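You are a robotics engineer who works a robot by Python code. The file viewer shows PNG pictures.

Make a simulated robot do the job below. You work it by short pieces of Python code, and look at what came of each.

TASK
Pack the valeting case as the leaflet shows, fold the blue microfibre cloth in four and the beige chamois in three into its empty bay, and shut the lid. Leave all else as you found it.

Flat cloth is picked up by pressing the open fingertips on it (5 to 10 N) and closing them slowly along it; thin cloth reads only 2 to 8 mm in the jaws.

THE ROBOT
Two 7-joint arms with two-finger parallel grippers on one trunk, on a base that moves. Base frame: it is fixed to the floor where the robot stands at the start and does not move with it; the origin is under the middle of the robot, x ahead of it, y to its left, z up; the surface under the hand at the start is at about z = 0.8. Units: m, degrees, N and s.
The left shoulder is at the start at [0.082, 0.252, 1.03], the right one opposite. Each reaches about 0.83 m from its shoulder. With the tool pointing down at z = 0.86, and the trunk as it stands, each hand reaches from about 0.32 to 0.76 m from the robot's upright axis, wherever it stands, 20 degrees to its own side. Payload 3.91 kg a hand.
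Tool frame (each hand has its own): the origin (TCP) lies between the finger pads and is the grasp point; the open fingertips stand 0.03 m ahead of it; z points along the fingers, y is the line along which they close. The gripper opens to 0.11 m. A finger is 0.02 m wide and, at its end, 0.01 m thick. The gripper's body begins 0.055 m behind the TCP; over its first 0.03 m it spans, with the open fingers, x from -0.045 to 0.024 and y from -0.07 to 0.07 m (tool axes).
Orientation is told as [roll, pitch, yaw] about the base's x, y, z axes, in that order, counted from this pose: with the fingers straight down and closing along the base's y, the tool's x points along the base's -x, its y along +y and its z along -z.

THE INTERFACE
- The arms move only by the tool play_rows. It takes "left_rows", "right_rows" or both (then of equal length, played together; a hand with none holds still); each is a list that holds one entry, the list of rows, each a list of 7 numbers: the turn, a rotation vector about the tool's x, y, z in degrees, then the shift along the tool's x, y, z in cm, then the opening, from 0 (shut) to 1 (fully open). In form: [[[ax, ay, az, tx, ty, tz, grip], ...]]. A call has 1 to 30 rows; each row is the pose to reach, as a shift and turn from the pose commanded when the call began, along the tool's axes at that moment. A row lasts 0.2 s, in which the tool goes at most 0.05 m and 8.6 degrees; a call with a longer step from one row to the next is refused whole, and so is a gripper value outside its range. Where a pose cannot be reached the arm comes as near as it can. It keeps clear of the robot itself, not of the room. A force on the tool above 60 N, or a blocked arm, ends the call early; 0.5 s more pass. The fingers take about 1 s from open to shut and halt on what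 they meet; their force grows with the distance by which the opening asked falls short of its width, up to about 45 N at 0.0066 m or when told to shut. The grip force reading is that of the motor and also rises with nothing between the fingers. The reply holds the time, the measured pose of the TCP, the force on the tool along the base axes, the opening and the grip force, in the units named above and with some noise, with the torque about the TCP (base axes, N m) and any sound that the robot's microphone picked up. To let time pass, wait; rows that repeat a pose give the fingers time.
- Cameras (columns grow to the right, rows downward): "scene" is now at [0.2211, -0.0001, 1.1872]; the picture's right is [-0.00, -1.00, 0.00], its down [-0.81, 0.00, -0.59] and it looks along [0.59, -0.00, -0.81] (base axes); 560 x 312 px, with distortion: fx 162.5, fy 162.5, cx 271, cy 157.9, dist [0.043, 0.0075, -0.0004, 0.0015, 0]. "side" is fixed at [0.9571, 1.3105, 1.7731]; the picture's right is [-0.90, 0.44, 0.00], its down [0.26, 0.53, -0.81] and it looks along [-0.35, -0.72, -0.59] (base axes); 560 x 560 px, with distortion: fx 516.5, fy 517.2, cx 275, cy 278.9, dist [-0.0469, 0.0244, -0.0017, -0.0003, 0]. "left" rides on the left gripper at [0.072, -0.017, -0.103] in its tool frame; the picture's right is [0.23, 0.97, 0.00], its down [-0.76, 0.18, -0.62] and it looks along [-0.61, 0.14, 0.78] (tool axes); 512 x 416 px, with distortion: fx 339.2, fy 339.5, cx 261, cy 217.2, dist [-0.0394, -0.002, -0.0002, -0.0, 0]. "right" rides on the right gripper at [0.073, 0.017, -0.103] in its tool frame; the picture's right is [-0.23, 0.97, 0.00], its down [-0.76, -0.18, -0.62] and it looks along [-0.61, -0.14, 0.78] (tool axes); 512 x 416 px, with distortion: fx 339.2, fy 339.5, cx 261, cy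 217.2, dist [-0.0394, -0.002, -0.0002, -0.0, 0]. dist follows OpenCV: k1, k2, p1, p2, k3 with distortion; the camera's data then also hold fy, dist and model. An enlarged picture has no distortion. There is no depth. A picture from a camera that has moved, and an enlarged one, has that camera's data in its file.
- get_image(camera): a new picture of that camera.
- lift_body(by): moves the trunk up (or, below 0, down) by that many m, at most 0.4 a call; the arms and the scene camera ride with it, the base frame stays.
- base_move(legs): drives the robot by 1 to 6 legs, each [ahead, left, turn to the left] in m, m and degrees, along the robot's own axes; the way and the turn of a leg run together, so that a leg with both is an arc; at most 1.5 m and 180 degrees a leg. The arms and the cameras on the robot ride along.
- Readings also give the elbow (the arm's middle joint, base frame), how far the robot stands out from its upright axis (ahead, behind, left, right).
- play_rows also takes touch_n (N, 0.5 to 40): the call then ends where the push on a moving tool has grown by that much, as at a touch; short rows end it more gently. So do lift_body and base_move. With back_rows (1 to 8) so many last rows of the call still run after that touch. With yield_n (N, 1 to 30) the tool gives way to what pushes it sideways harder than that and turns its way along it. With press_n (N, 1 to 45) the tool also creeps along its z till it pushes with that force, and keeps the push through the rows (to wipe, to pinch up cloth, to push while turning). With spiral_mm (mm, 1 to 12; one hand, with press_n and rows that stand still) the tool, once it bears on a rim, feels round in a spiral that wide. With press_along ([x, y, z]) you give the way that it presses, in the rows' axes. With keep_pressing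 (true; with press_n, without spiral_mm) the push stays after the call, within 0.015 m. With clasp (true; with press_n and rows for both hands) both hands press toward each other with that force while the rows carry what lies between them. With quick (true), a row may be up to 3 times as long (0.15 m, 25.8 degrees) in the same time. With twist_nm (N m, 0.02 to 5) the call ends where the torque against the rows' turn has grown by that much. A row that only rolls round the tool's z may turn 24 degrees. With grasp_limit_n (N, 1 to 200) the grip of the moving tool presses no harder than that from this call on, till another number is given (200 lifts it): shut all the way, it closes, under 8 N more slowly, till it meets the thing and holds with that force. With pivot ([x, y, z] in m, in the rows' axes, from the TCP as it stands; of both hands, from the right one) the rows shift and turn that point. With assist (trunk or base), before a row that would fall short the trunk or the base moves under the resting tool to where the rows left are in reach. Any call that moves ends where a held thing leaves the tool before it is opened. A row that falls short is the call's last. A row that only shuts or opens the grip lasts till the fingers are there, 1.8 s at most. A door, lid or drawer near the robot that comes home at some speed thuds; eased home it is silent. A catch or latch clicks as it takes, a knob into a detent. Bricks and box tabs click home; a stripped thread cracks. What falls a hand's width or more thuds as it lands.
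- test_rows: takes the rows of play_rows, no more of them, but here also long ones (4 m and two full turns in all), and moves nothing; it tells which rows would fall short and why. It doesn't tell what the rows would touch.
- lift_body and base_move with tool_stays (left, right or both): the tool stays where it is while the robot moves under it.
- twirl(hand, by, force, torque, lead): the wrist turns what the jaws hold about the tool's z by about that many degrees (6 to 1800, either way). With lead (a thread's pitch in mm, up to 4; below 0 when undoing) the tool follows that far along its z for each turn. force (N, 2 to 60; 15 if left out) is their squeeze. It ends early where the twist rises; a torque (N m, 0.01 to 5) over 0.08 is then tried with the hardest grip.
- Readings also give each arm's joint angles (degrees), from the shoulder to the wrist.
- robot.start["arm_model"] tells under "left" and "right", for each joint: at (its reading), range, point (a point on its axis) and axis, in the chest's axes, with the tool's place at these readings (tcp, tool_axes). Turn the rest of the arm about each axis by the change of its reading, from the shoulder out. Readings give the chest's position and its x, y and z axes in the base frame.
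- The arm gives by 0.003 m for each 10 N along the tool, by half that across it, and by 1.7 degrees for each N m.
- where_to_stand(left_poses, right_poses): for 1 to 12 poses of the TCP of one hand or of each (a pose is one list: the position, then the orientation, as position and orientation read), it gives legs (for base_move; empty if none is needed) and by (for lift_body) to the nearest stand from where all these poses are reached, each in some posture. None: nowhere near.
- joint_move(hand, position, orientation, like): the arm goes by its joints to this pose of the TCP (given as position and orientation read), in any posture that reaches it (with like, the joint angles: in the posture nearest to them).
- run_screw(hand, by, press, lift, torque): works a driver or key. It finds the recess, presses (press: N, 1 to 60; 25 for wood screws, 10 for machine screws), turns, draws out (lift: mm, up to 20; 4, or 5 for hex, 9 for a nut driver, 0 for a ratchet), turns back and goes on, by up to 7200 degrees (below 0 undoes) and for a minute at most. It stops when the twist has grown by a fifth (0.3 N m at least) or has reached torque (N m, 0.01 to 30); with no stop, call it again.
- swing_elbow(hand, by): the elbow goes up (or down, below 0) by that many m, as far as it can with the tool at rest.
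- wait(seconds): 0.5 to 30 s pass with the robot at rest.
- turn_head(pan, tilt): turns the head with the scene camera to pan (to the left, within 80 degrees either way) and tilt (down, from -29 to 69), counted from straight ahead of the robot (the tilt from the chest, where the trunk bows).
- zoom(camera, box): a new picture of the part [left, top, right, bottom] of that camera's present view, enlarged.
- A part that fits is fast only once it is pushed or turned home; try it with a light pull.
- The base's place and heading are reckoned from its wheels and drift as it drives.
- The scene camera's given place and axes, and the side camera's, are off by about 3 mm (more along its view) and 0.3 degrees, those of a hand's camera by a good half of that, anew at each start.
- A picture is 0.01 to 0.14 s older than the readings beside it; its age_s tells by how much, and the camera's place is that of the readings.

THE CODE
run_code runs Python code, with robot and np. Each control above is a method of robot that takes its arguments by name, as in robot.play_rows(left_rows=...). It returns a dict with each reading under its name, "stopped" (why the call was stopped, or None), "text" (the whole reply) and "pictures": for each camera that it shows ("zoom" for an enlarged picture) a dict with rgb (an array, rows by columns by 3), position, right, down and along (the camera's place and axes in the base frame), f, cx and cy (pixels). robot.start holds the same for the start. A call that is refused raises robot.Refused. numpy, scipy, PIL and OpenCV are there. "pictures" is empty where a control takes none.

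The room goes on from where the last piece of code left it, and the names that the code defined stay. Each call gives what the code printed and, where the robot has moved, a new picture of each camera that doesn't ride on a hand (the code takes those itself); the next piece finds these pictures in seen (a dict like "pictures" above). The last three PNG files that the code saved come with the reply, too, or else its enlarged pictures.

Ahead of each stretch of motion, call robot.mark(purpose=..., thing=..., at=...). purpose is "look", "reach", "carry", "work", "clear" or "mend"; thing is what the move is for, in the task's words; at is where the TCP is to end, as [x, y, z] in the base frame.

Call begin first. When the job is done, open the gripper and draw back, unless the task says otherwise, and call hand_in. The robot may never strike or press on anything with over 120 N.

Request:
begin()

```text
The code runs in /workdir/runs/start0.
time_s: 0.0
left_position: [0.4488, 0.2251, 1.06]
left_orientation: [-0.1, -0.4, 0.2]
left_force: [0.0, 0.0, 0.0]
left_ft_torque: [0.0, 0.0, 0.0]
left_gripper_width: 0.11
left_finger_force: 0.0
left_joint angles: [156.8, 47.4, -92.2, 107.5, 117.9, -103.5, 63.3]
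left_elbow: [0.2911, 0.477, 1.1631]
right_position: [0.3215, -0.1777, 1.0379]
right_orientation: [-0.4, 0.2, -0.1]
right_force: [0.0, 0.0, 0.0]
right_ft_torque: [0.0, 0.0, 0.0]
right_gripper_width: 0.11
right_finger_force: 0.1
right_joint angles: [152.1, 46.9, -77.3, 131.2, -52.9, 101.1, -89.8]
right_elbow: [0.299, -0.475, 1.1531]
trunk travel left (down, up): [-0.291, 0.223]
robot x, y, heading: [0.003, -0.0036, -0.1]
stands out: [0.5, 0.32, 0.54, 0.54]
chest position: [0.0656, 0.0001, 1.0415]
chest axes: [[0.8282, 0.0, -0.5604], [0.0, 1.0, 0.0], [0.5604, 0.0, 0.8282]]
head pan, tilt: [-0.1, 53.6]
at 0 s; pictures: scene, side
```

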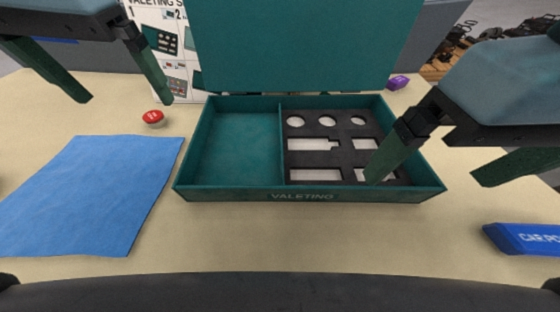

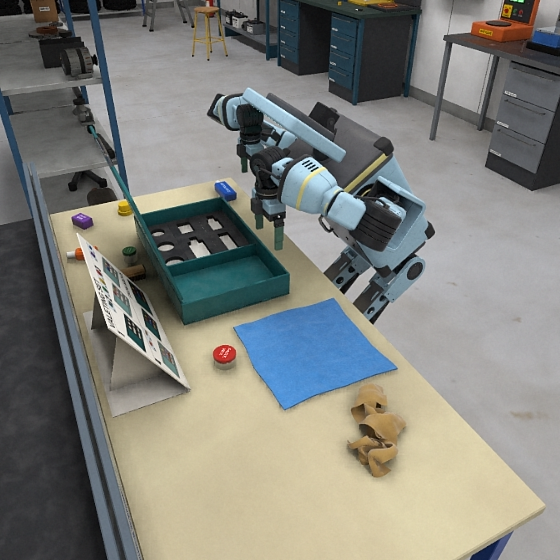

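```python
from PIL import Image
import os, json
print(os.getcwd())
print(robot.start.keys())
print(robot.start['arm_model'])
def save(p,name,scale=1):
    im=Image.fromarray(np.asarray(p['rgb']).astype(np.uint8))
    if scale!=1: im=im.resize((int(im.width*scale),int(im.height*scale)),Image.LANCZOS)
    im.save(name)
r=robot.zoom(camera='side',box=[50,170,290,410]); p=r['pictures']['zoom']; save(p,'z1.png'); print({k:v for k,v in p.items() if k!='rgb'}, p['rgb'].shape)
r=robot.get_image(camera='left'); save(r['pictures']['left'],'l.png',2)
r=robot.get_image(camera='right'); save(r['pictures']['right'],'r.png',2)
print(r['text'])
```

```text
/workdir/runs/start0
dict_keys(['stopped', 'text', 'time_s', 'left_position', 'left_orientation', 'left_force', 'left_ft_torque', 'left_gripper_width', 'left_finger_force', 'left_joint angles', 'left_elbow', 'right_position', 'right_orientation', 'right_force', 'right_ft_torque', 'right_gripper_width', 'right_finger_force', 'right_joint angles', 'right_elbow', 'trunk travel left (down, up)', 'robot x, y, heading', 'stands out', 'chest position', 'chest axes', 'head pan, tilt', 'pictures', 'arm_model'])
{'left': {'at': [156.83, 47.4, -92.22, 107.54, 117.91, -103.51, 63.33], 'range': [[-66.0, 170.0], [-23.0, 147.0], [-147.0, 147.0], [2.0, 144.0], [-164.0, 164.0], [-115.0, 115.0], [-172.0, 172.0]], 'point': [[0.02, 0.182, 0.0], [0.02, 0.252, 0.0], [0.0466, 0.3255, 0.0621], [0.1184, 0.4767, 0.2269], [0.1515, 0.4064, 0.2942], [0.1995, 0.2254, 0.3867], [0.2306, 0.2253, 0.3414]], 'axis': [[0.0, -1.0, 0.0], [-0.9193, 0.0, 0.3935], [-0.2663, -0.7361, -0.6223], [0.9075, 0.0262, -0.4193], [-0.2296, 0.8667, -0.4428], [-0.7357, -0.4524, -0.5041], [-0.566, 0.0018, 0.8244]], 'slides': [False, False, False, False, False, False, False], 'tcp': [0.307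, 0.225, 0.2301], 'tool_axes': [[-0.8244, -0.004, -0.566], [-0.0023, 1.0, -0.0037], [0.566, -0.0018, -0.8244]]}, 'right': {'at': [152.13, 46.88, -77.34, 131.21, -52.93, 101.12, -89.77], 'range': [[-66.0, 170.0], [-23.0, 147.0], [-147.0, 147.0], [2.0, 144.0], [-164.0, 164.0], [-115.0, 115.0], [-172.0, 172.0]], 'point': [[0.02, -0.182, 0.0], [0.02, -0.252, 0.0], [0.0519, -0.3249, 0.0603], [0.1305, -0.4749, 0.2231], [0.1301, -0.3816, 0.2662], [0.1079, -0.1763, 0.2981], [0.1386, -0.1767, 0.2524]], 'axis': [[0.0, -1.0, 0.0], [0.884, 0.0, -0.4674], [0.3195, -0.7299, 0.6043], [-0.9373, -0.1498, 0.3146], [-0.1058, 0.9826, 0.1526], [-0.8299, -0.0028, -0.5578], [0.5578, -0.0072, -0.8299]], 'slides': [False, False, False, False, False, False, False], 'tcp': [0.2139, -0.1777, 0.1404], 'tool_axes': [[-0.8299, 0.0013, -0.5579], [0.0051, 1.0, -0.0053], [0.5578, -0.0072, -0.8299]]}}
{'position': array([0.9571, 1.3105, 1.7731]), 'right': array([-0.8982,  0.4395,  0.    ]), 'down': array([ 0.2604,  0.5323, -0.8055]), 'along': array([-0.354 , -0.7235, -0.5926]), 'f': 1192.5, 'cx': 525.1, 'cy': 253.2, 'age_s': 0.078} (560, 560, 3)
taken
at 0 s; pictures: z1.png, l.png, r.png
```

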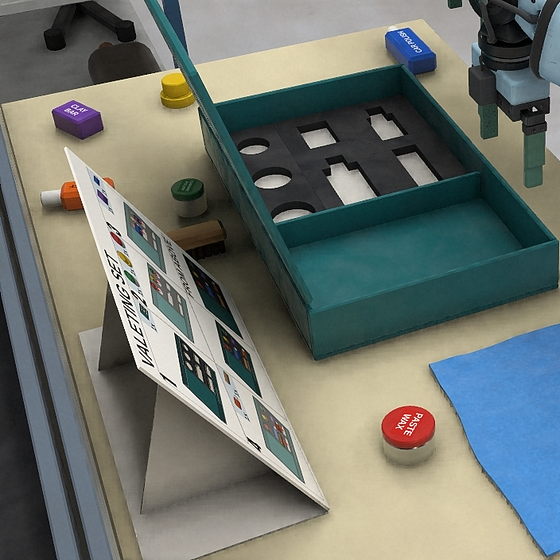

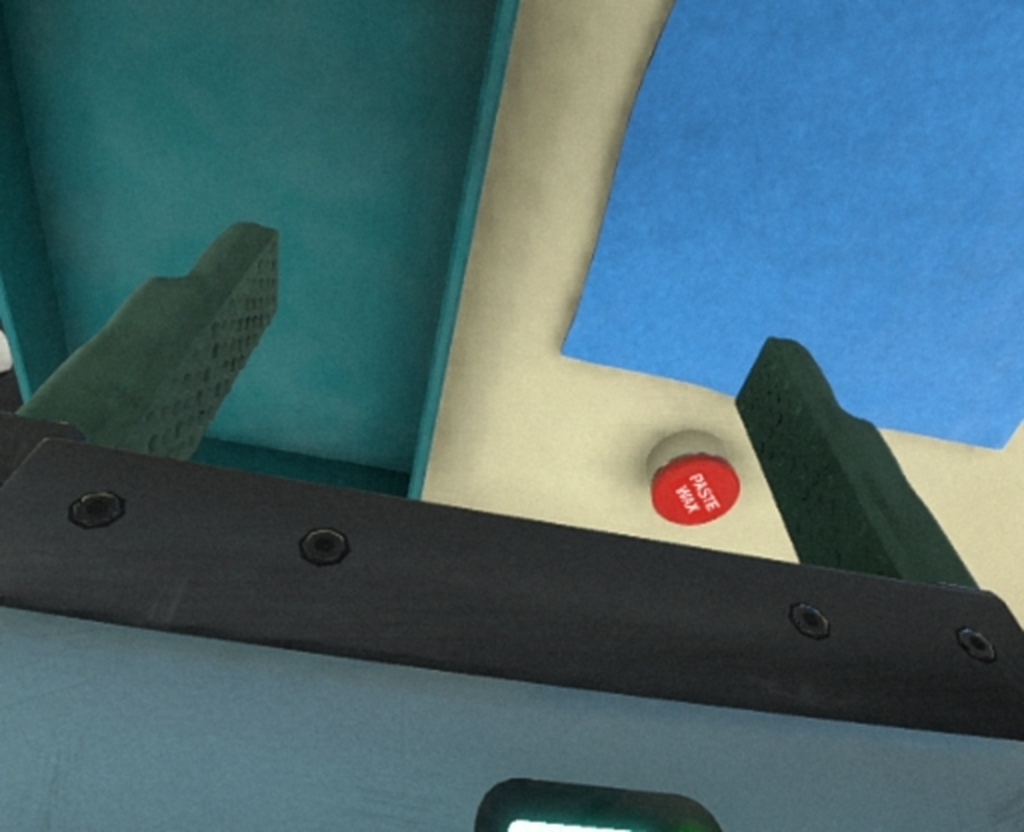

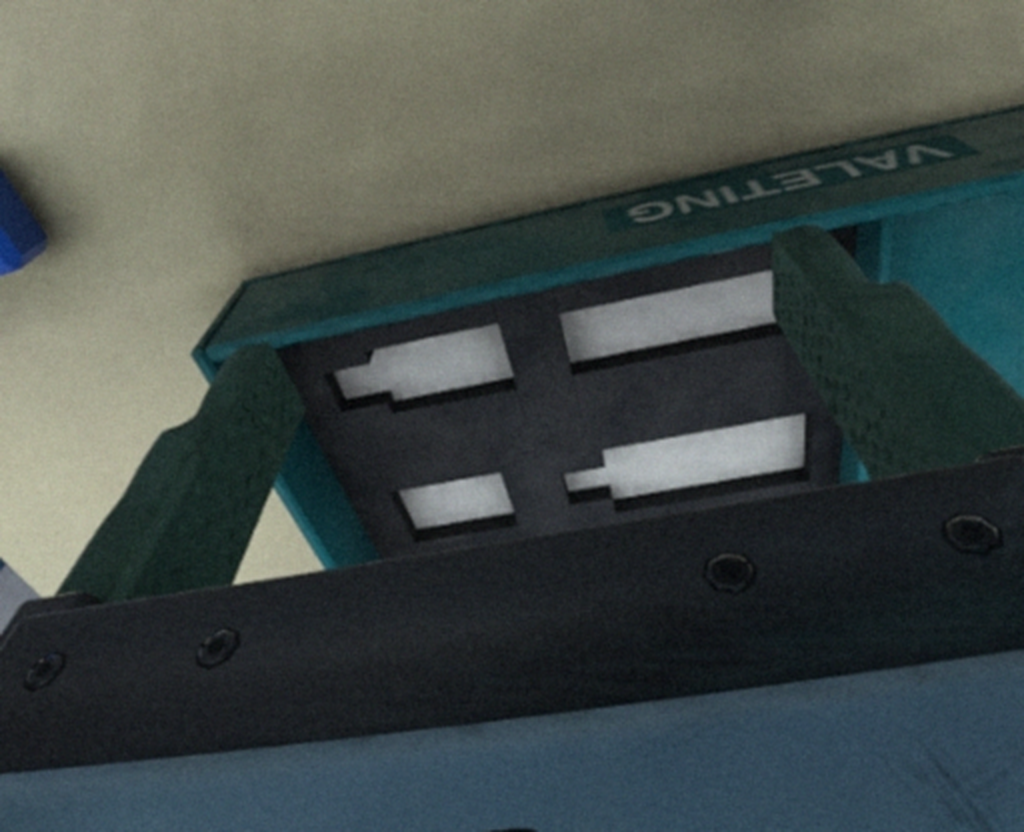

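```python
def zoom(cam,box,name,scale=1):
    r=robot.zoom(camera=cam,box=box); p=r['pictures']['zoom']; save(p,name,scale); return p
zl=zoom('side',[70,225,200,400],'z1.png',2)
zl2=zoom('scene',[115,0,225,110],'z2.png',2)
zl3=zoom('side',[55,190,165,300],'z3.png',2)
print(zl['rgb'].shape, zl2['rgb'].shape)
```

```text
(560, 560, 3) (312, 560, 3)
at 0 s; pictures: z1.png, z2.png, z3.png
```

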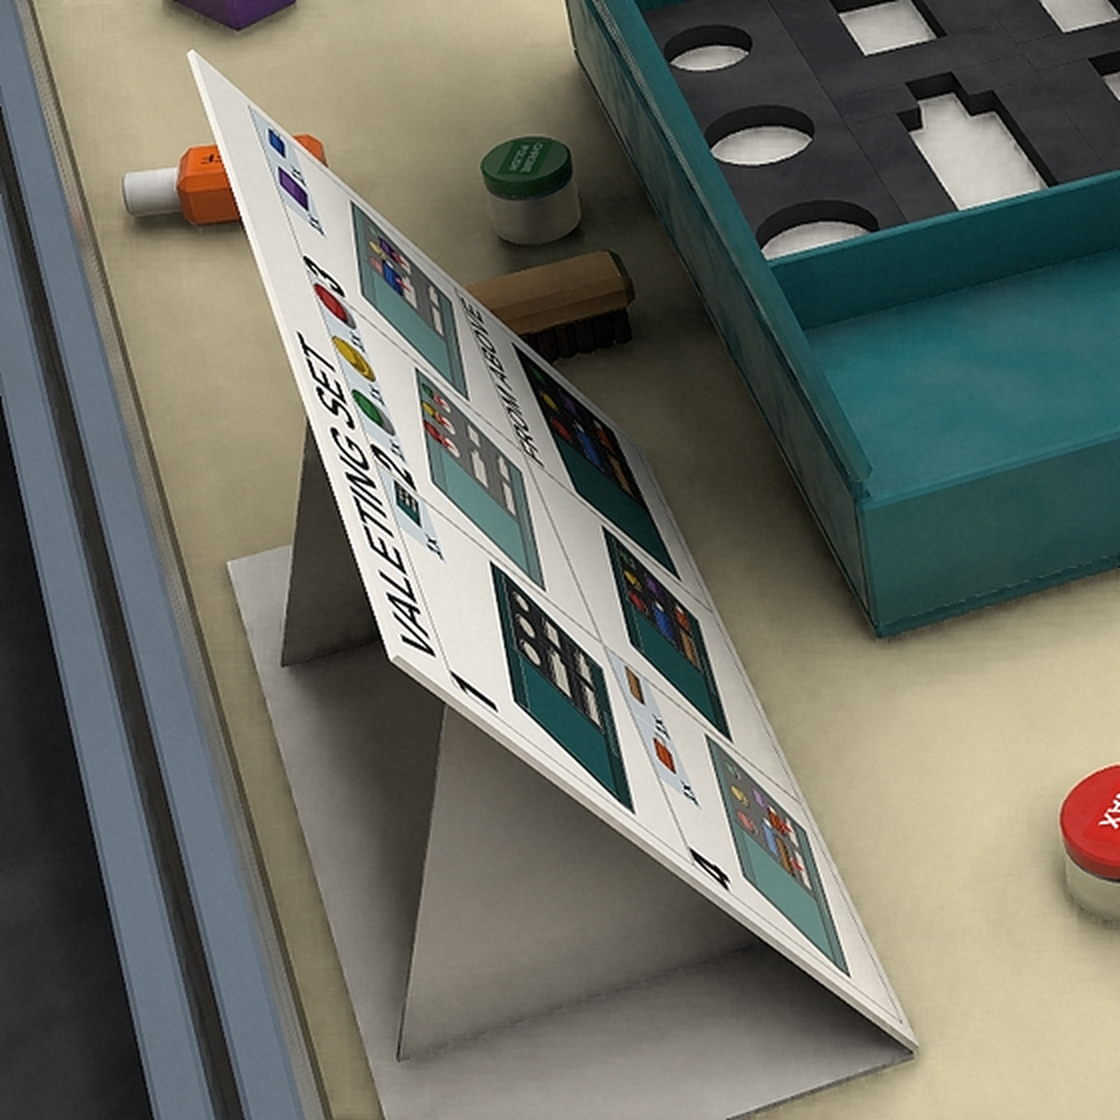

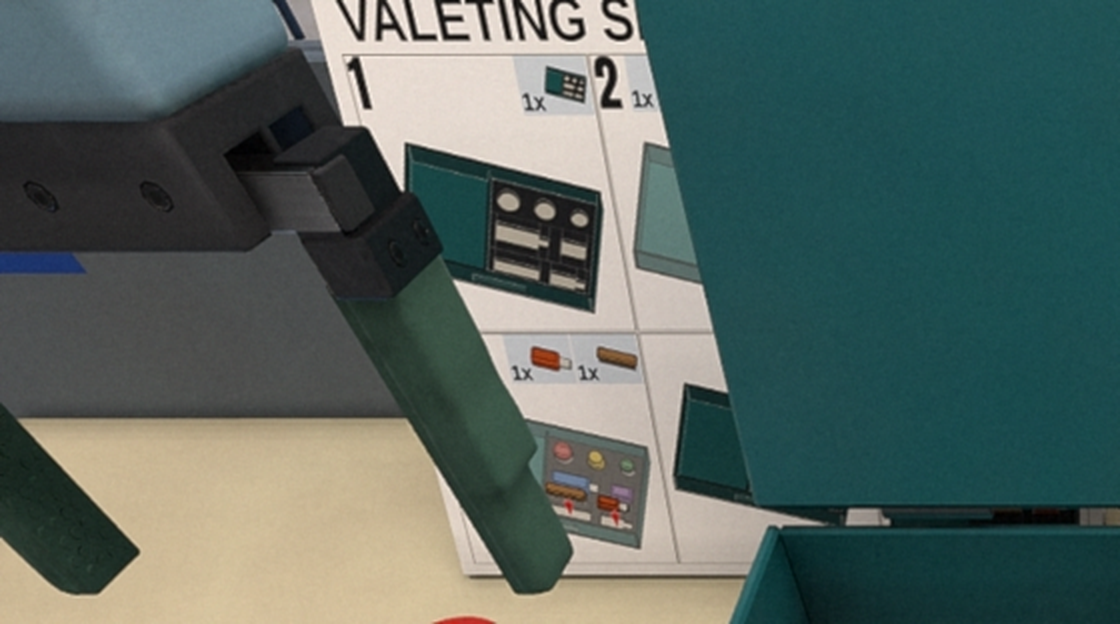

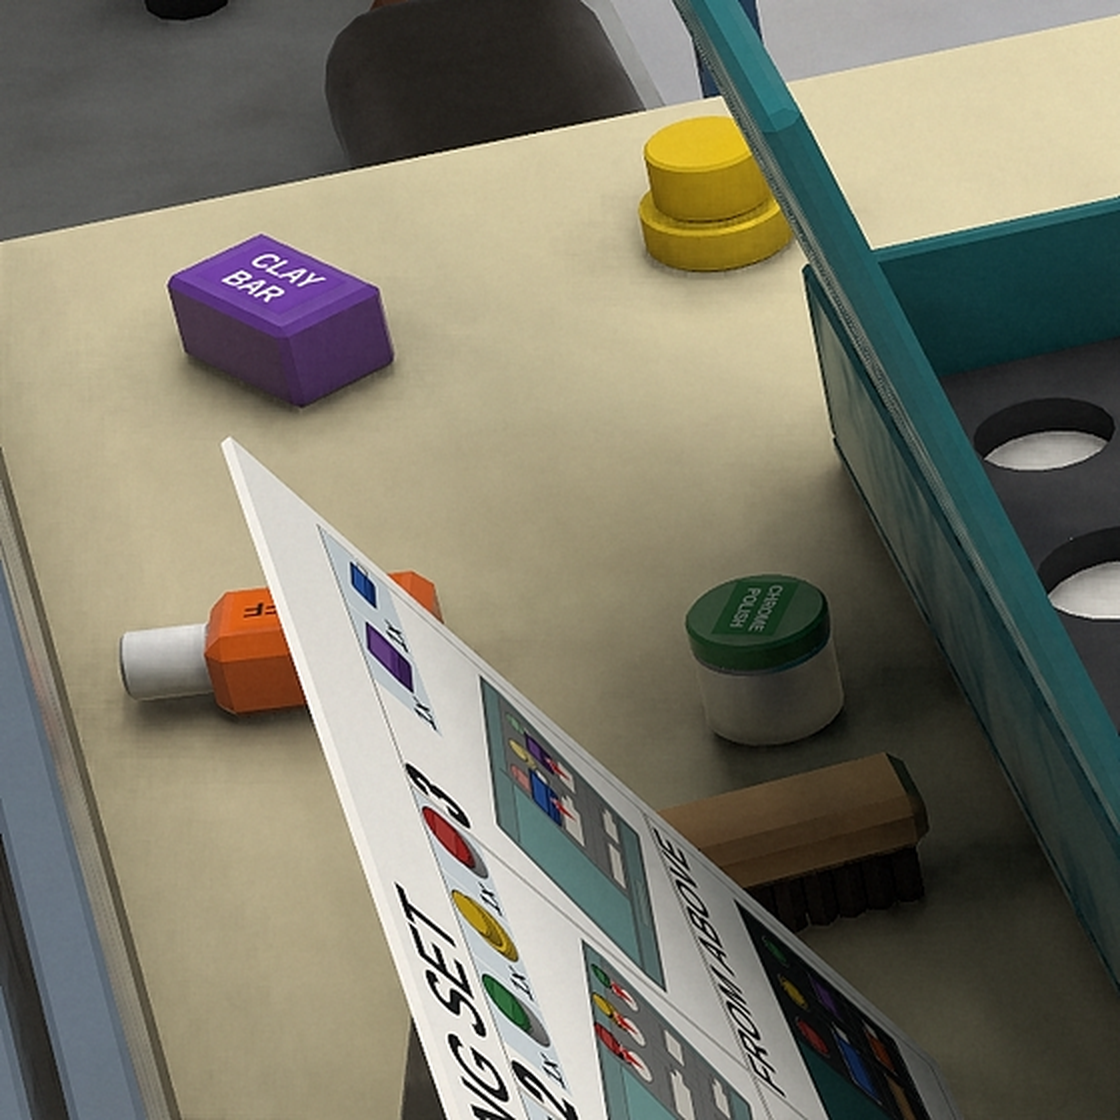

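```python
import cv2
from scipy.spatial.transform import Rotation as Rot
st=robot.start
print({k:v for k,v in st['pictures']['side'].items() if k!='rgb'})
def ray(p,u,v):
    f=p['f']; fy=p.get('fy',f)
    if 'dist' in p and p['dist'] is not None and np.any(p['dist']):
        K=np.array([[f,0,p['cx']],[0,fy,p['cy']],[0,0,1.]])
        x,y=cv2.undistortPointsIter(np.array([[[u,v]]],float),K,np.array(p['dist'],float),None,None,(cv2.TERM_CRITERIA_COUNT|cv2.TERM_CRITERIA_EPS,100,1e-9))[0,0]
    else:
        x=(u-p['cx'])/f; y=(v-p['cy'])/fy
    d=np.array(p['right'])*x+np.array(p['down'])*y+np.array(p['along'])
    return np.array(p['position'],float), d/np.linalg.norm(d)
def onz(p,u,v,z):
    o,d=ray(p,u,v); return o+d*(z-o[2])/d[2]
def proj(p,X):
    X=np.atleast_2d(np.array(X,float))-np.array(p['position'])
    c=np.stack([X@np.array(p['right']),X@np.array(p['down']),X@np.array(p['along'])],1)
    x=c[:,0]/c[:,2]; y=c[:,1]/c[:,2]
    if 'dist' in p and p['dist'] is not None:
        k1,k2,p1,p2,k3=p['dist']; r2=x*x+y*y; g=1+k1*r2+k2*r2**2+k3*r2**3
        x,y=x*g+2*p1*x*y+p2*(r2+2*x*x), y*g+p1*(r2+2*y*y)+2*p2*x*y
    return np.stack([x*p['f']+p['cx'], y*p.get('fy',p['f'])+p['cy']],1)
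def tri(*obs):
    A=np.zeros((3,3)); b=np.zeros(3); rs=[]
    for p,u,v in obs:
        o,d=ray(p,u,v); M=np.eye(3)-np.outer(d,d); A+=M; b+=M@o; rs.append((o,M))
    X=np.linalg.solve(A,b)
    return X, [round(float(np.linalg.norm(M@(X-o))),4) for o,M in rs]
def rect(p,O,ex,ey,w,h,res=0.001):
    # picture of plane: O top left, ex to the right, ey down
    xs=np.arange(0,w,res); ys=np.arange(0,h,res); XX,YY=np.meshgrid(xs,ys)
    P=np.array(O)+XX[...,None]*np.array(ex)+YY[...,None]*np.array(ey)
    uv=proj(p,P.reshape(-1,3)).reshape(len(ys),len(xs),2).astype(np.float32)
    return cv2.remap(np.asarray(p['rgb']).astype(np.uint8),uv[...,0],uv[...,1],cv2.INTER_CUBIC)
# leaflet homography on mosaics
corn=[(398,655),(195,50),(640,440),(918,1045)]
def s2(p,uv): return [( (u+.5)/2-.5,(v+.5)/2-.5) for u,v in uv]
dirs=[ray(zl,u,v)[1] for u,v in s2(zl,corn)]
W,H=1500,1100
acc=np.zeros((H,W,3)); cnt=np.zeros((H,W,1))
for box in ([72,228,152,308],[85,270,165,350],[110,315,195,400],[105,255,185,335]):
  for k in range(4):
    p=robot.zoom(camera='side',box=box)['pictures']['zoom']
    uv=proj(p,np.array(p['position'])+np.array(dirs)).astype(np.float32)
    M=cv2.getPerspectiveTransform(uv,np.float32([(0,0),(W,0),(W,H),(0,H)]))
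    im=cv2.warpPerspective(p['rgb'].astype(np.float32),M,(W,H),flags=cv2.INTER_CUBIC)
    m=cv2.warpPerspective(np.pad(np.ones((550,550),np.float32),5),M,(W,H))[...,None]
    acc+=im*m; cnt+=m
Image.fromarray(np.clip(acc/np.maximum(cnt,1e-6),0,255).astype(np.uint8)).save('leaf.png')
```

```text
{'position': array([0.9571, 1.3105, 1.7731]), 'right': array([-0.8982,  0.4395,  0.    ]), 'down': array([ 0.2604,  0.5323, -0.8055]), 'along': array([-0.354 , -0.7235, -0.5926]), 'f': 516.5, 'cx': 275.0, 'cy': 278.9, 'fy': 517.2, 'dist': array([-0.0469,  0.0244, -0.0017, -0.0003,  0.    ]), 'model': 'radial', 'age_s': 0.078}
at 0 s; pictures: leaf.png
```

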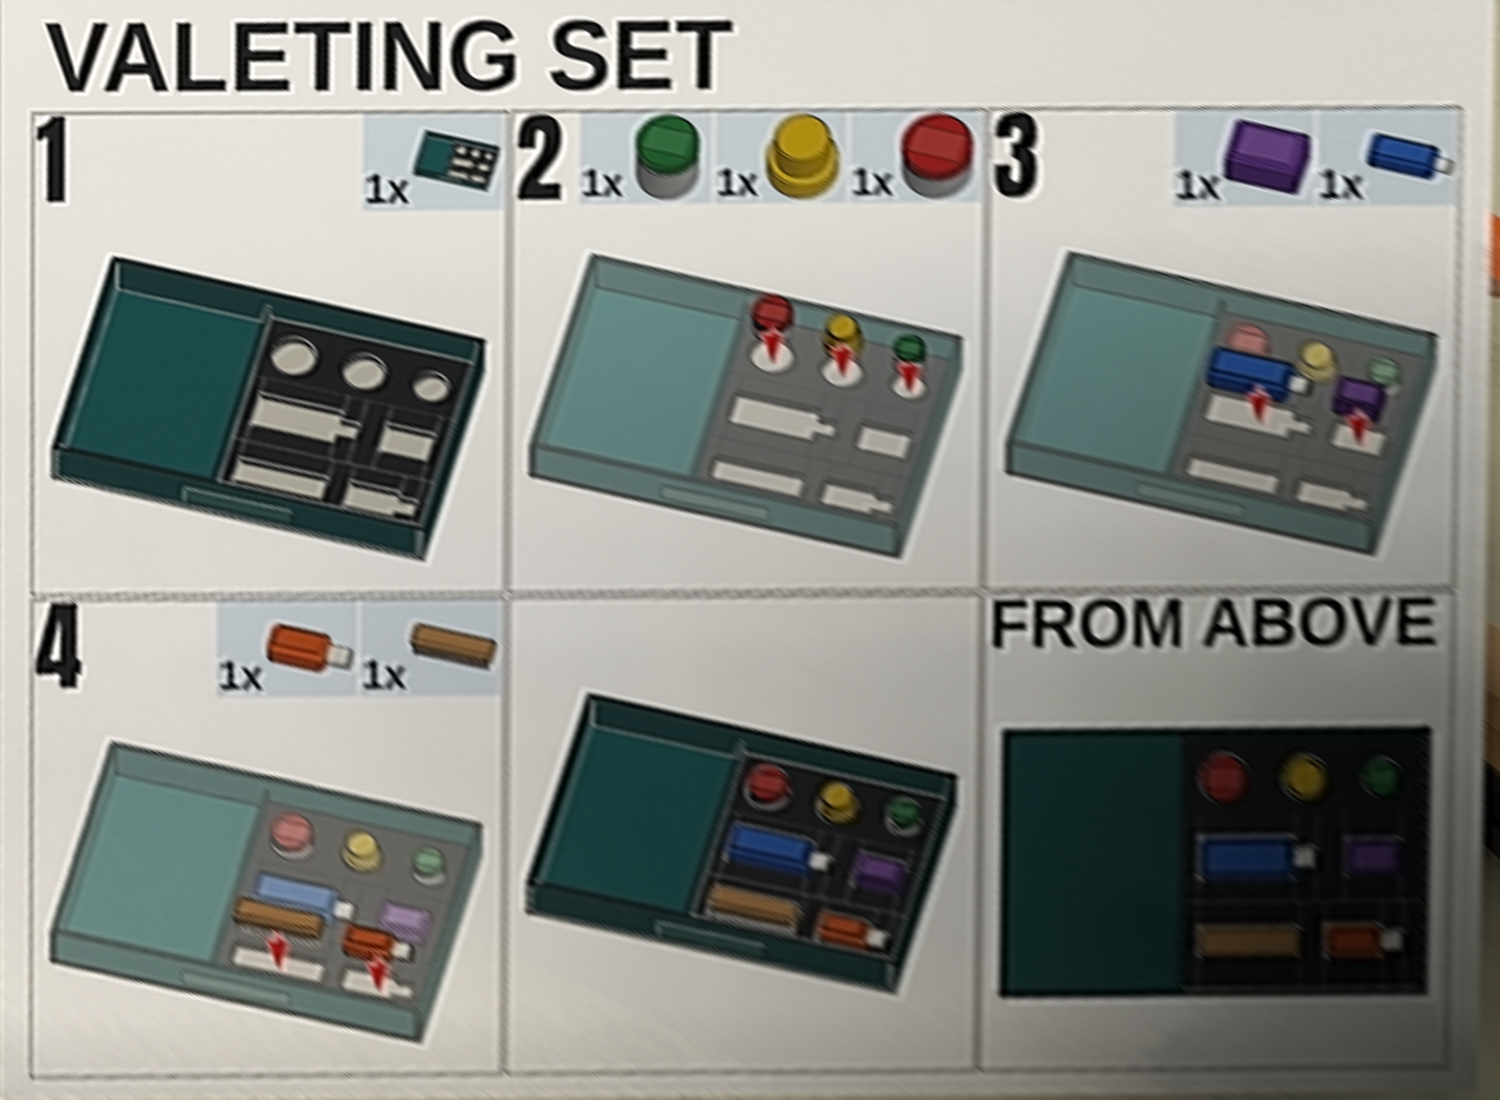

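```python
def zoomavg(cam,box,name=None,n=3,scale=2):
    ps=[robot.zoom(camera=cam,box=box)['pictures']['zoom'] for i in range(n)]
    p=dict(ps[-1]); p['rgb']=np.mean([q['rgb'].astype(float) for q in ps],0)
    if scale!=1:
        h,w=p['rgb'].shape[:2]
        p['rgb']=np.clip(cv2.resize(p['rgb'],(w*scale,h*scale),interpolation=cv2.INTER_CUBIC),0,255)
        p['f']=p['f']*scale; p['cx']=(p['cx']+.5)*scale-.5; p['cy']=(p['cy']+.5)*scale-.5
        if 'fy' in p: p['fy']*=scale
    if name: save(p,name)
    return p
def gam(p,name,g=0.6):
    Image.fromarray((255*(np.clip(p['rgb'],0,255)/255.)**g).astype(np.uint8)).save(name)
A1=zoomavg('side',[125,175,305,355],'z1.png')
A2=zoomavg('scene',[160,70,460,220],'z2.png',scale=3)
A3=zoomavg('side',[70,100,200,230],'z3.png')
```

```text
at 0 s; pictures: z1.png, z2.png, z3.png
```

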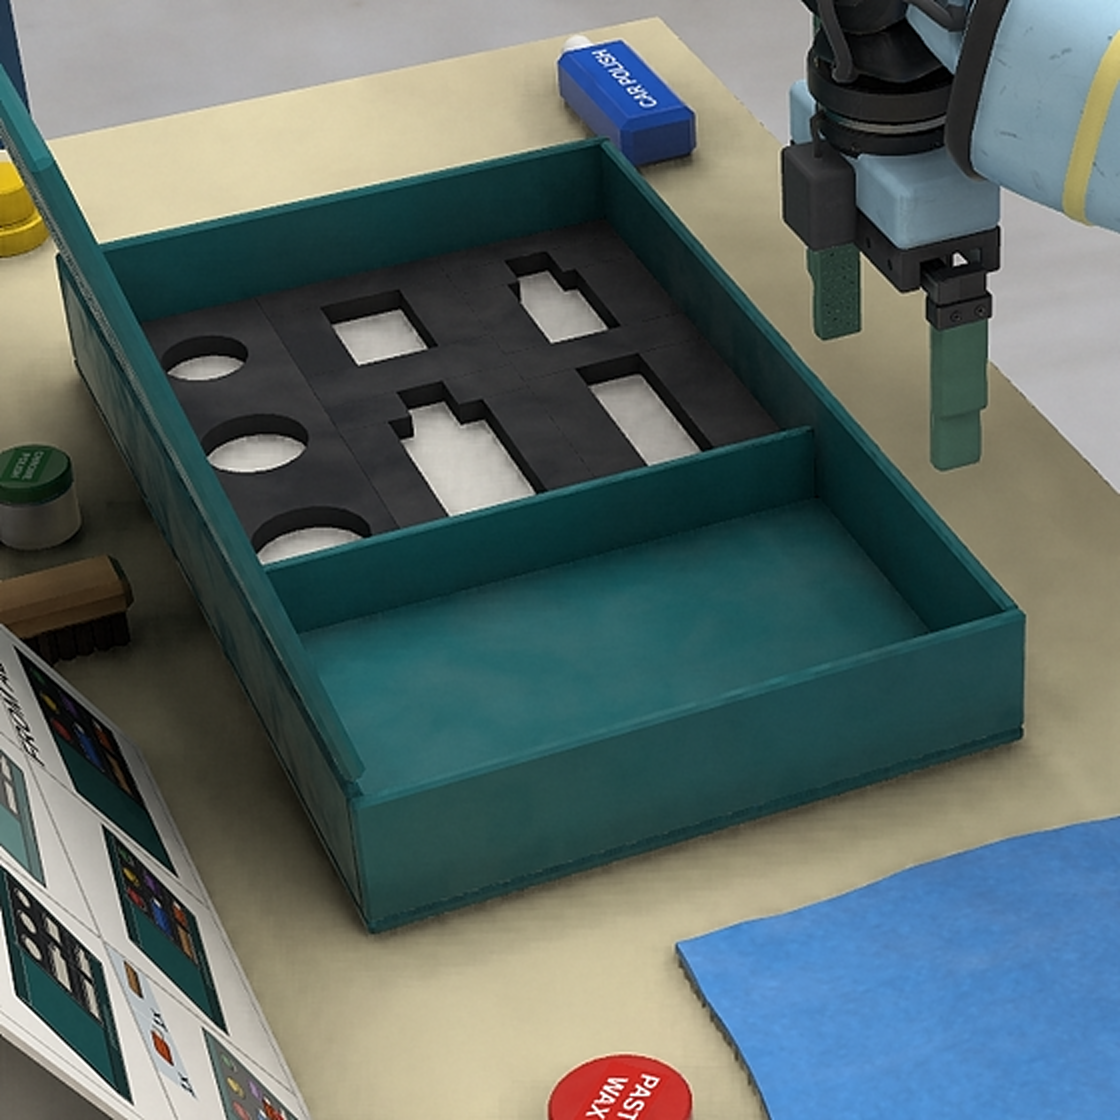

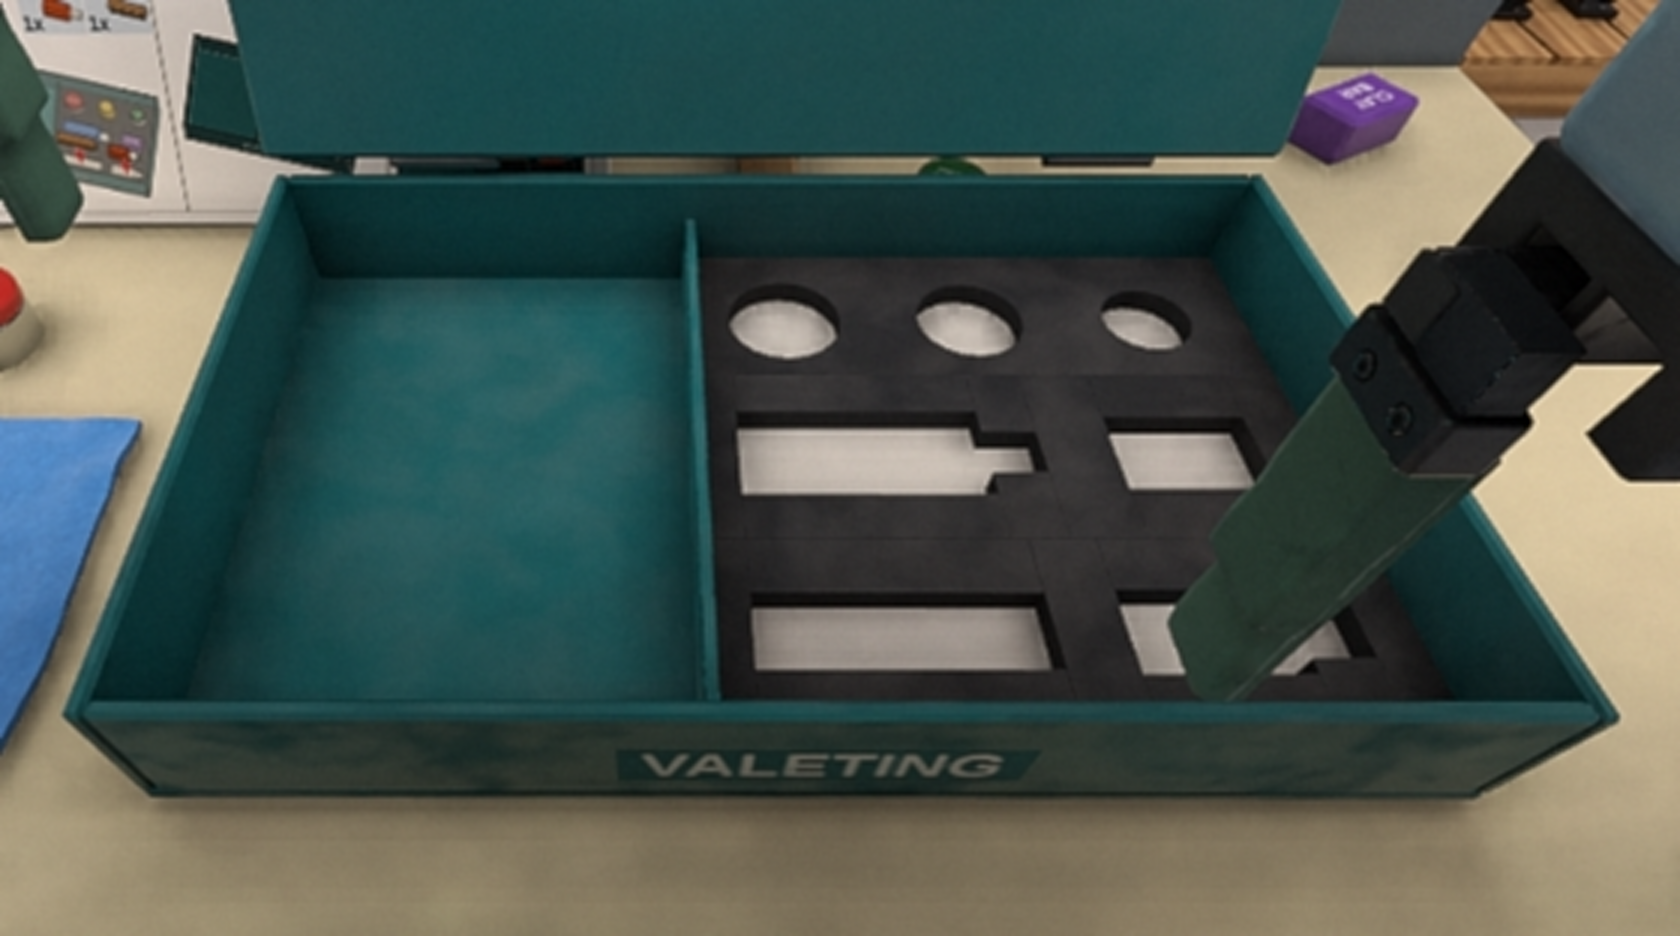

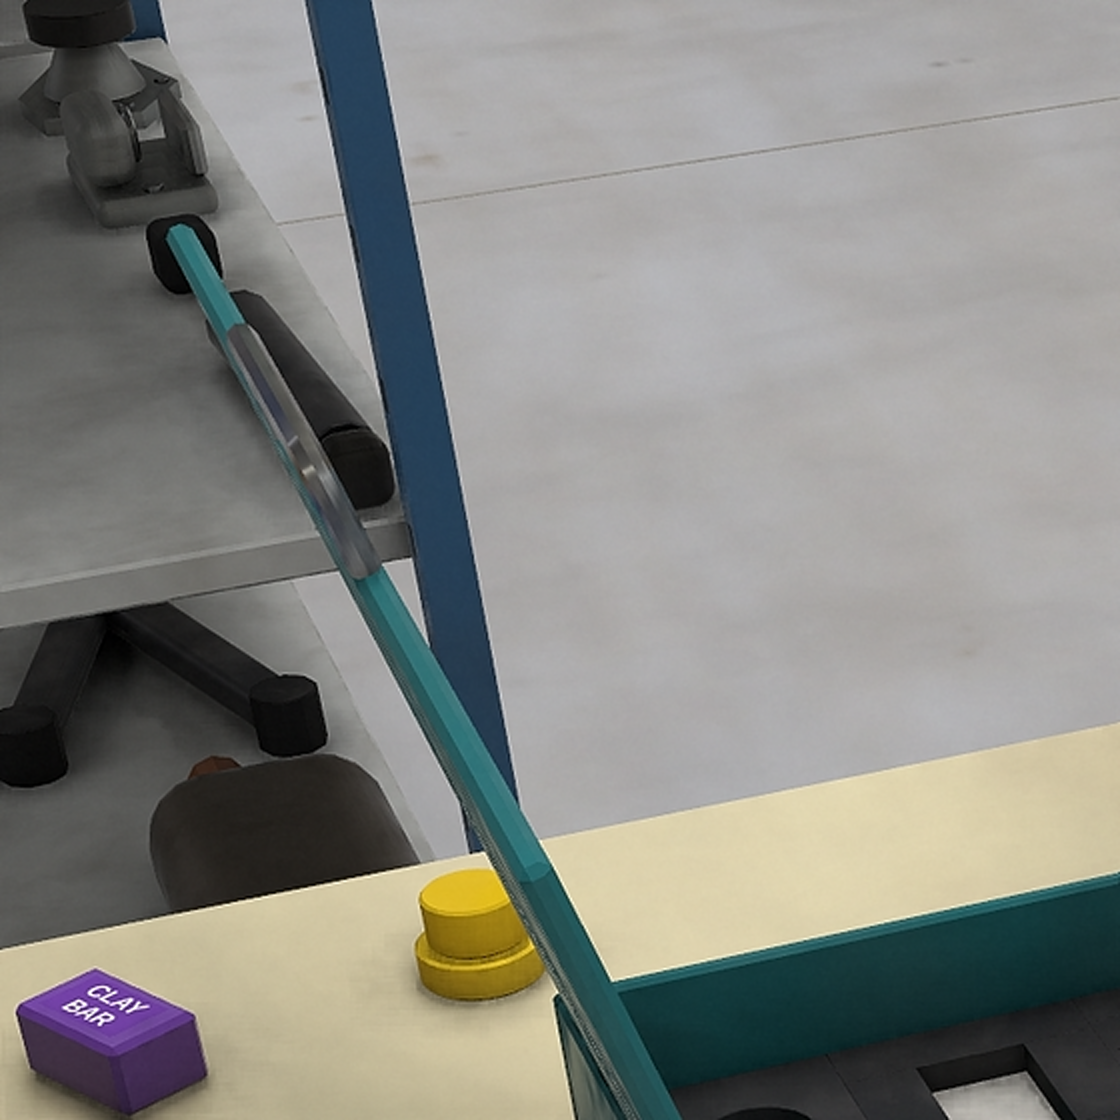

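```python
np.set_printoptions(precision=4,suppress=True,linewidth=160)
pairs={
'front-left top':((1025,612),(66,714)),
'front-left bottom':((1022,738),(153,796)),
'front-right top':((607,139),(1618,716)),
'back-left top':((357,800),(278,177)),
'blue pocket far-right shoulder top':((386,421),(976,412)),
'blue pocket neck far top':((397,391),(1035,432)),
'blue pocket neck near top':((442,381),(1048,471)),
'clay far right':((319,305),(1243,418)),
'brush far right':((575,367),(1045,593)),
'brush near right':((638,354),(1067,670)),
'cloth corner':((676,944),(141,421)),
'yellow hole':((254,442),(969,321)),
'green hole':((204,358),(1146,321)),
}
for k,(a,b) in pairs.items(): print(k,*tri((A1,*a),(A2,*b)))
print('clay top', tri((A3,95,970),(A2,1417,98)), tri((A3,20,1005),(A2,1367,74)), tri((A3,113,1052),(A2,1302,98)))
```

```text
front-left top [0.3717 0.2069 0.8752] [0.0029, 0.0029]
front-left bottom [0.3716 0.2071 0.7984] [0.0025, 0.0025]
front-right top [ 0.3701 -0.3451  0.8747] [0.0039, 0.0039]
back-left top [0.7029 0.2039 0.876 ] [0.0018, 0.0018]
blue pocket far-right shoulder top [ 0.5705 -0.1749  0.8236] [0.0023, 0.0023]
blue pocket neck far top [ 0.5553 -0.2016  0.8243] [0.0025, 0.0025]
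blue pocket neck near top [ 0.529  -0.2016  0.824 ] [0.0028, 0.0028]
clay far right [ 0.5656 -0.3127  0.8242] [0.002, 0.002]
brush far right [ 0.4564 -0.1818  0.8243] [0.0026, 0.0026]
brush near right [ 0.418  -0.1822  0.8224] [0.0027, 0.0027]
cloth corner [0.5847 0.2763 0.8021] [0.0027, 0.0027]
yellow hole [ 0.6422 -0.1862  0.8234] [0.0021, 0.0021]
green hole [ 0.6422 -0.2866  0.823 ] [0.0024, 0.0024]
clay top (array([ 0.8667, -0.5438,  0.8301]), [0.0032, 0.0032]) (array([ 0.9011, -0.5252,  0.8299]), [0.0025, 0.0025]) (array([ 0.8716, -0.4671,  0.8286]), [0.0021, 0.0021])
at 0 s; pictures: none, as the robot has not moved
```

```python
B1=zoomavg('side',[225,285,425,485],'z1.png')
B2=zoomavg('side',[335,375,420,485],'z2.png')
B3=zoomavg('side',[20,150,560,560],'z3.png')
B4=zoomavg('side',[55,190,165,300])
for n,(u,v) in {'lid top right':(178,230),'lid top left':(535,870),'handle r':(240,330),'handle l':(368,572)}.items():
    o,d=ray(A3,u,v)
    for y in (-0.345,-0.07,0.206): print(n,y,o+d*(y-o[1])/d[1])
for n,(u,v),z in [('green top',(758,612),0.845),('green bot',(775,715),0.8),('yellow top',(705,143),0.845),('yellow bot',(715,240),0.8),('brush end',(905,790),0.83),('orange cap',(125,665),0.815),('orange end',(420,590),0.83)]:
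    print(n,onz(B4,u,v,z))
```

```text
lid top right -0.345 [ 0.7854 -0.345   1.2106]
lid top right -0.07 [ 0.8139 -0.07    1.304 ]
lid top right 0.206 [0.8426 0.206  1.3978]
lid top left -0.345 [ 0.7017 -0.345   0.9318]
lid top left -0.07 [ 0.7441 -0.07    1.0715]
lid top left 0.206 [0.7867 0.206  1.2118]
handle r -0.345 [ 0.7714 -0.345   1.1707]
handle r -0.07 [ 0.8022 -0.07    1.2708]
handle r 0.206 [0.8332 0.206  1.3712]
handle l -0.345 [ 0.7434 -0.345   1.0697]
handle l -0.07 [ 0.7789 -0.07    1.1865]
handle l 0.206 [0.8145 0.206  1.3038]
green top [ 0.7636 -0.1768  0.845 ]
green bot [ 0.7639 -0.1839  0.8   ]
yellow top [ 0.7058 -0.508   0.845 ]
yellow bot [ 0.708  -0.5161  0.8   ]
brush end [ 0.7429 -0.0778  0.83  ]
orange cap [ 0.954  -0.2852  0.815 ]
orange end [ 0.8589 -0.2639  0.83  ]
at 0 s; pictures: z1.png, z2.png, z3.png
```

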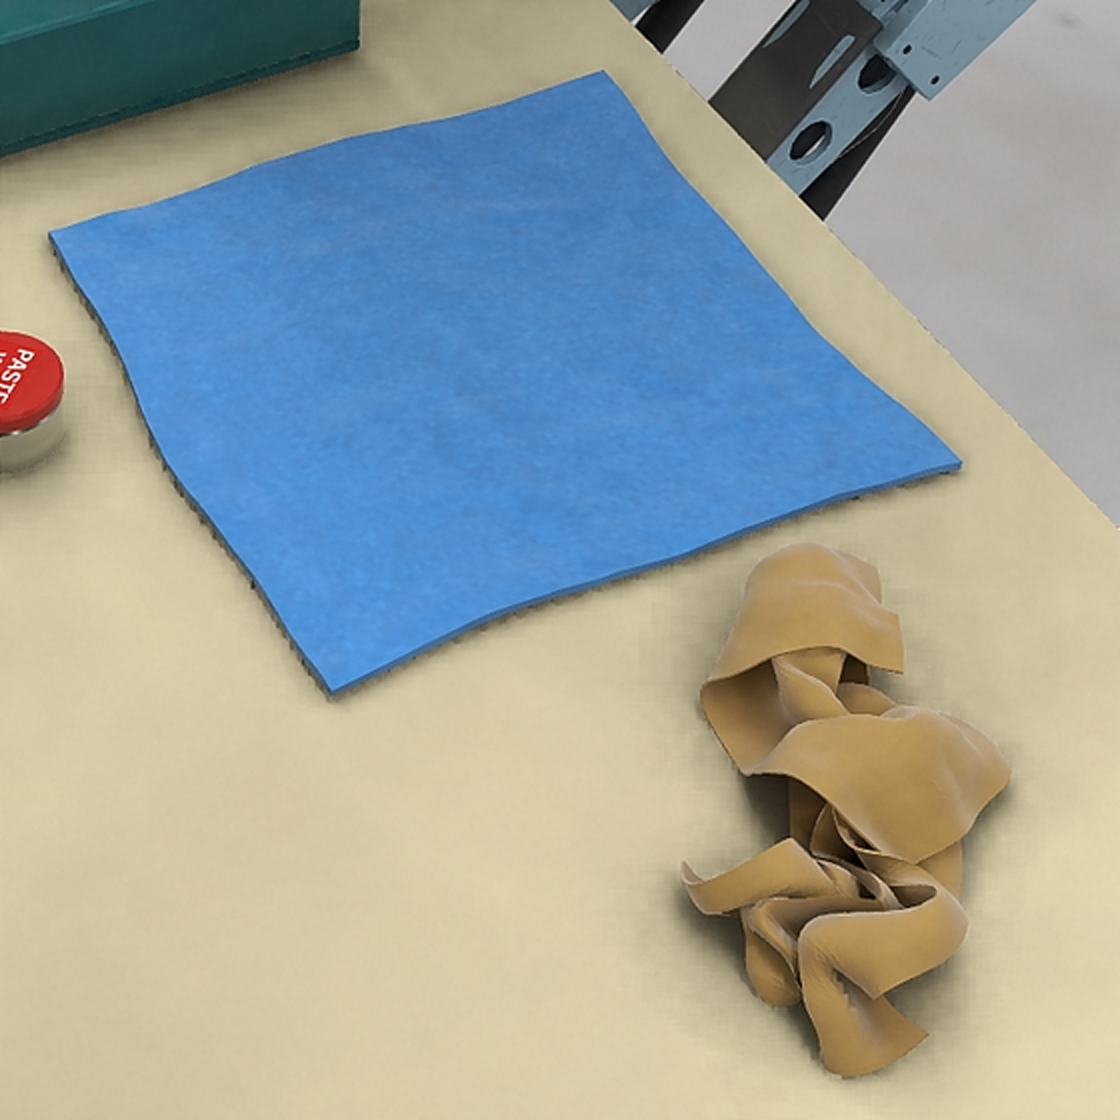

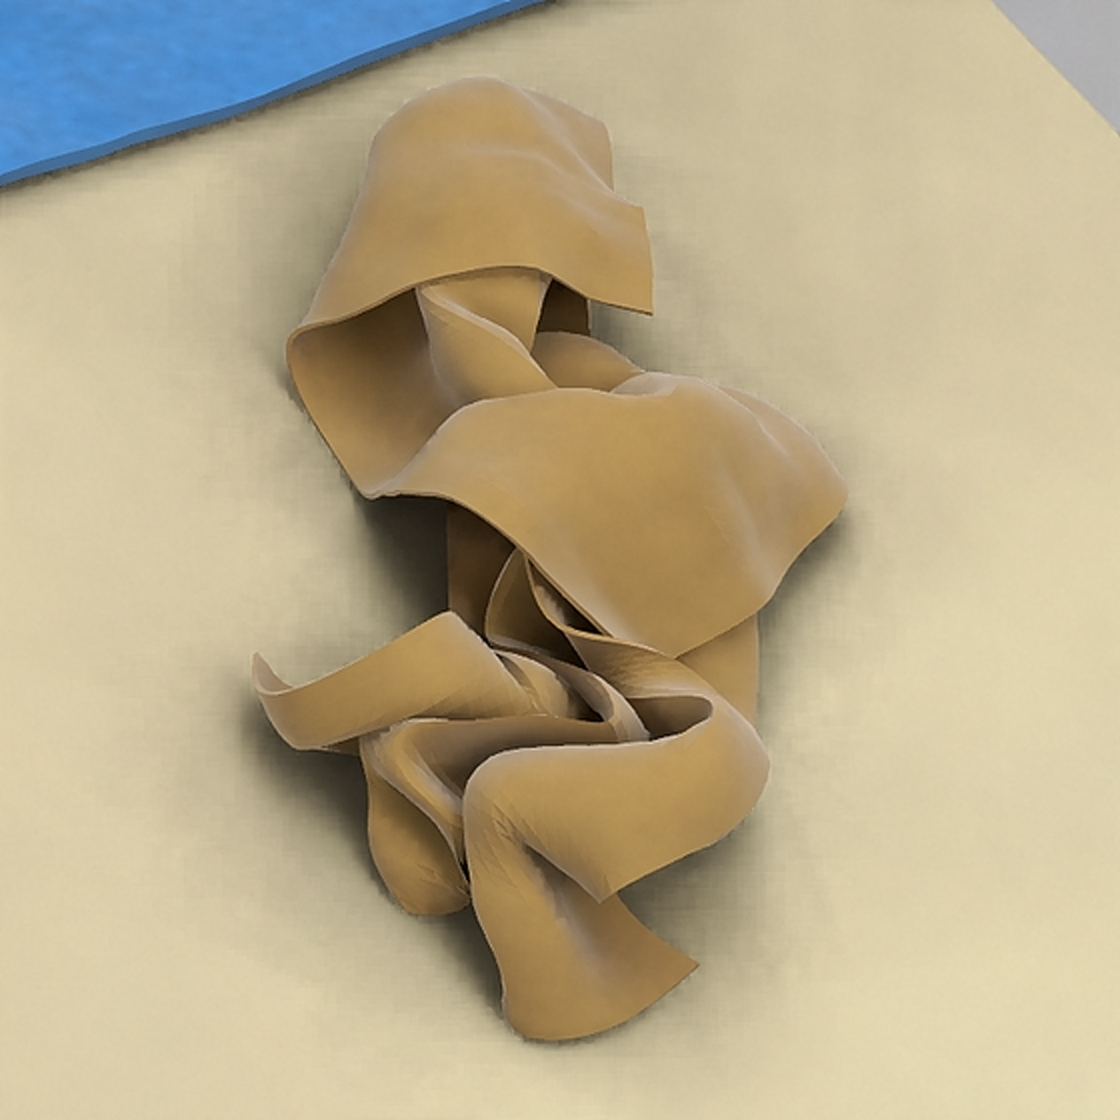

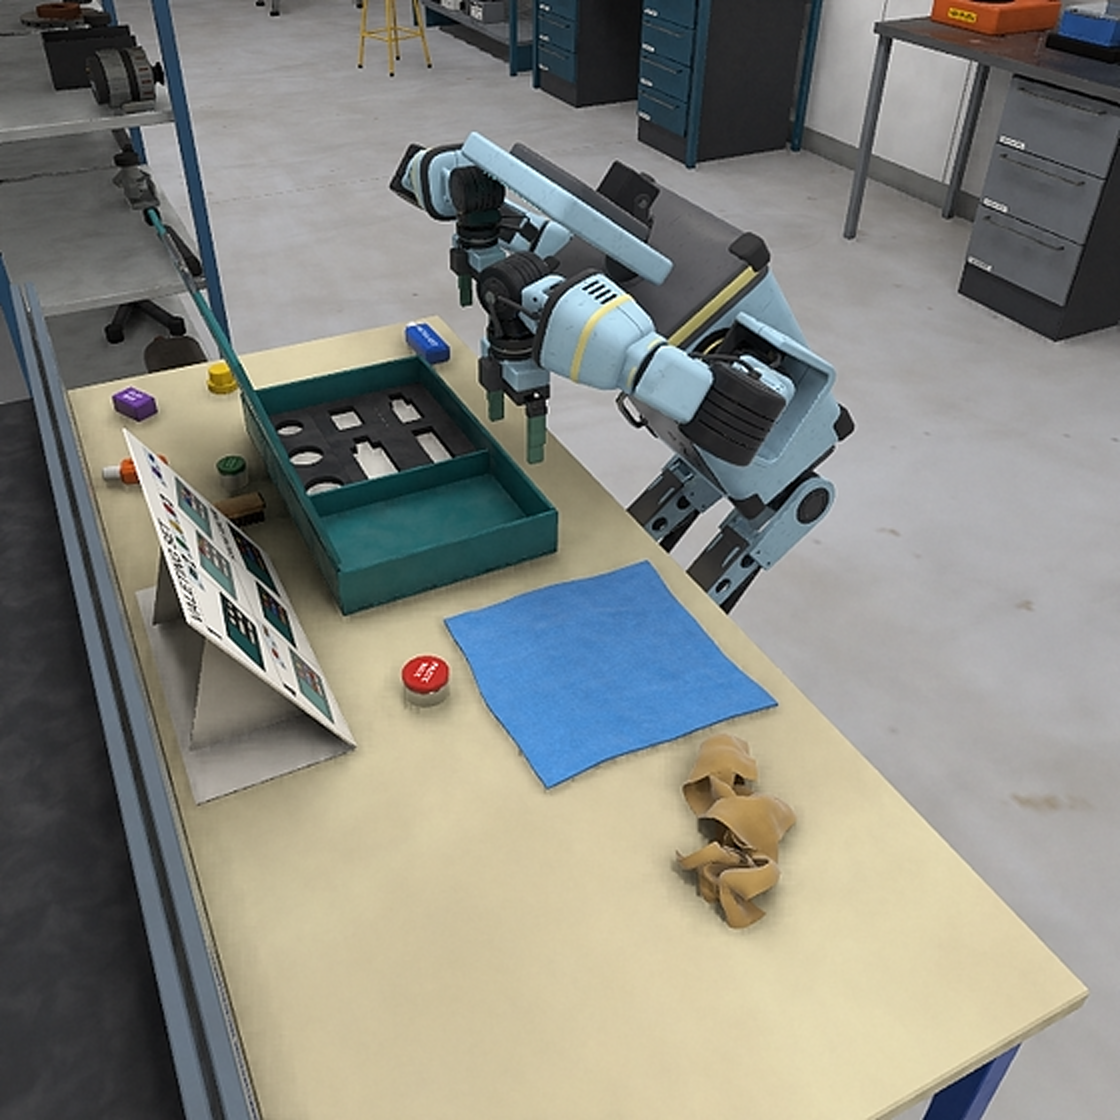

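```python
ZT=0.799
for n,uv in {'table near-left':(1088,992),'table near-right':(437,315),'table far-right':(66,390),'table far-left-ish':(255,1100),'leaf bottom left':(356,746),'leaf base back left':(197,804),'leaf base back right':(137,593)}.items(): print(n,onz(B3,*uv,ZT))
for uv in [(49,234),(604,70),(962,464),(331,692)]: print('cloth',onz(B1,*uv,0.802))
# leaflet
bl=onz(zl,*s2(zl,[(918,1050)])[0],0.801); br=onz(zl,*s2(zl,[(640,445)])[0],0.801); print('leaflet bottom',bl,br)
for uv,y in (((393,658),bl[1]),((191,50),br[1])):
    o,d=ray(zl,*s2(zl,[uv])[0]); print('leaf top',o+d*(y-o[1])/d[1])
top=rect(B3,[1.1,1.15,ZT],[0,-1,0],[-1,0,0],1.95,0.9,0.00125)
top=np.ascontiguousarray(top)
for y in np.arange(-0.7,1.11,0.1):
    u=int((1.15-y)/0.00125); cv2.line(top,(u,0),(u,top.shape[0]),(255,255,255),1); cv2.putText(top,'%.1f'%y,(u+2,14),0,0.5,(255,0,0),1)
for x in np.arange(0.2,1.11,0.1):
    v=int((1.1-x)/0.00125); cv2.line(top,(0,v),(top.shape[1],v),(255,255,255),1); cv2.putText(top,'%.1f'%x,(2,v-2),0,0.5,(255,0,0),1)
Image.fromarray(top).save('top.png')
C1=zoomavg('side',[110,240,160,290],'z1.png')
C2=zoomavg('scene',[440,180,560,280],'z2.png')
```

```text
table near-left [0.2251 1.0546 0.799 ]
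table near-right [ 0.2222 -0.6376  0.799 ]
table far-right [ 0.9757 -0.642   0.799 ]
table far-left-ish [0.9795 0.7985 0.799 ]
leaf bottom left [0.7652 0.4414 0.799 ]
leaf base back left [0.957  0.4445 0.799 ]
leaf base back right [0.9555 0.0285 0.799 ]
cloth [0.5833 0.2795 0.802 ]
cloth [0.2598 0.2885 0.802 ]
cloth [0.2639 0.6135 0.802 ]
cloth [0.5867 0.6032 0.802 ]
leaflet bottom [0.766  0.4465 0.801 ] [0.7643 0.0255 0.801 ]
leaf top [0.9168 0.4465 1.0628]
leaf top [0.9148 0.0255 1.0619]
at 0 s; pictures: top.png, z1.png, z2.png
```

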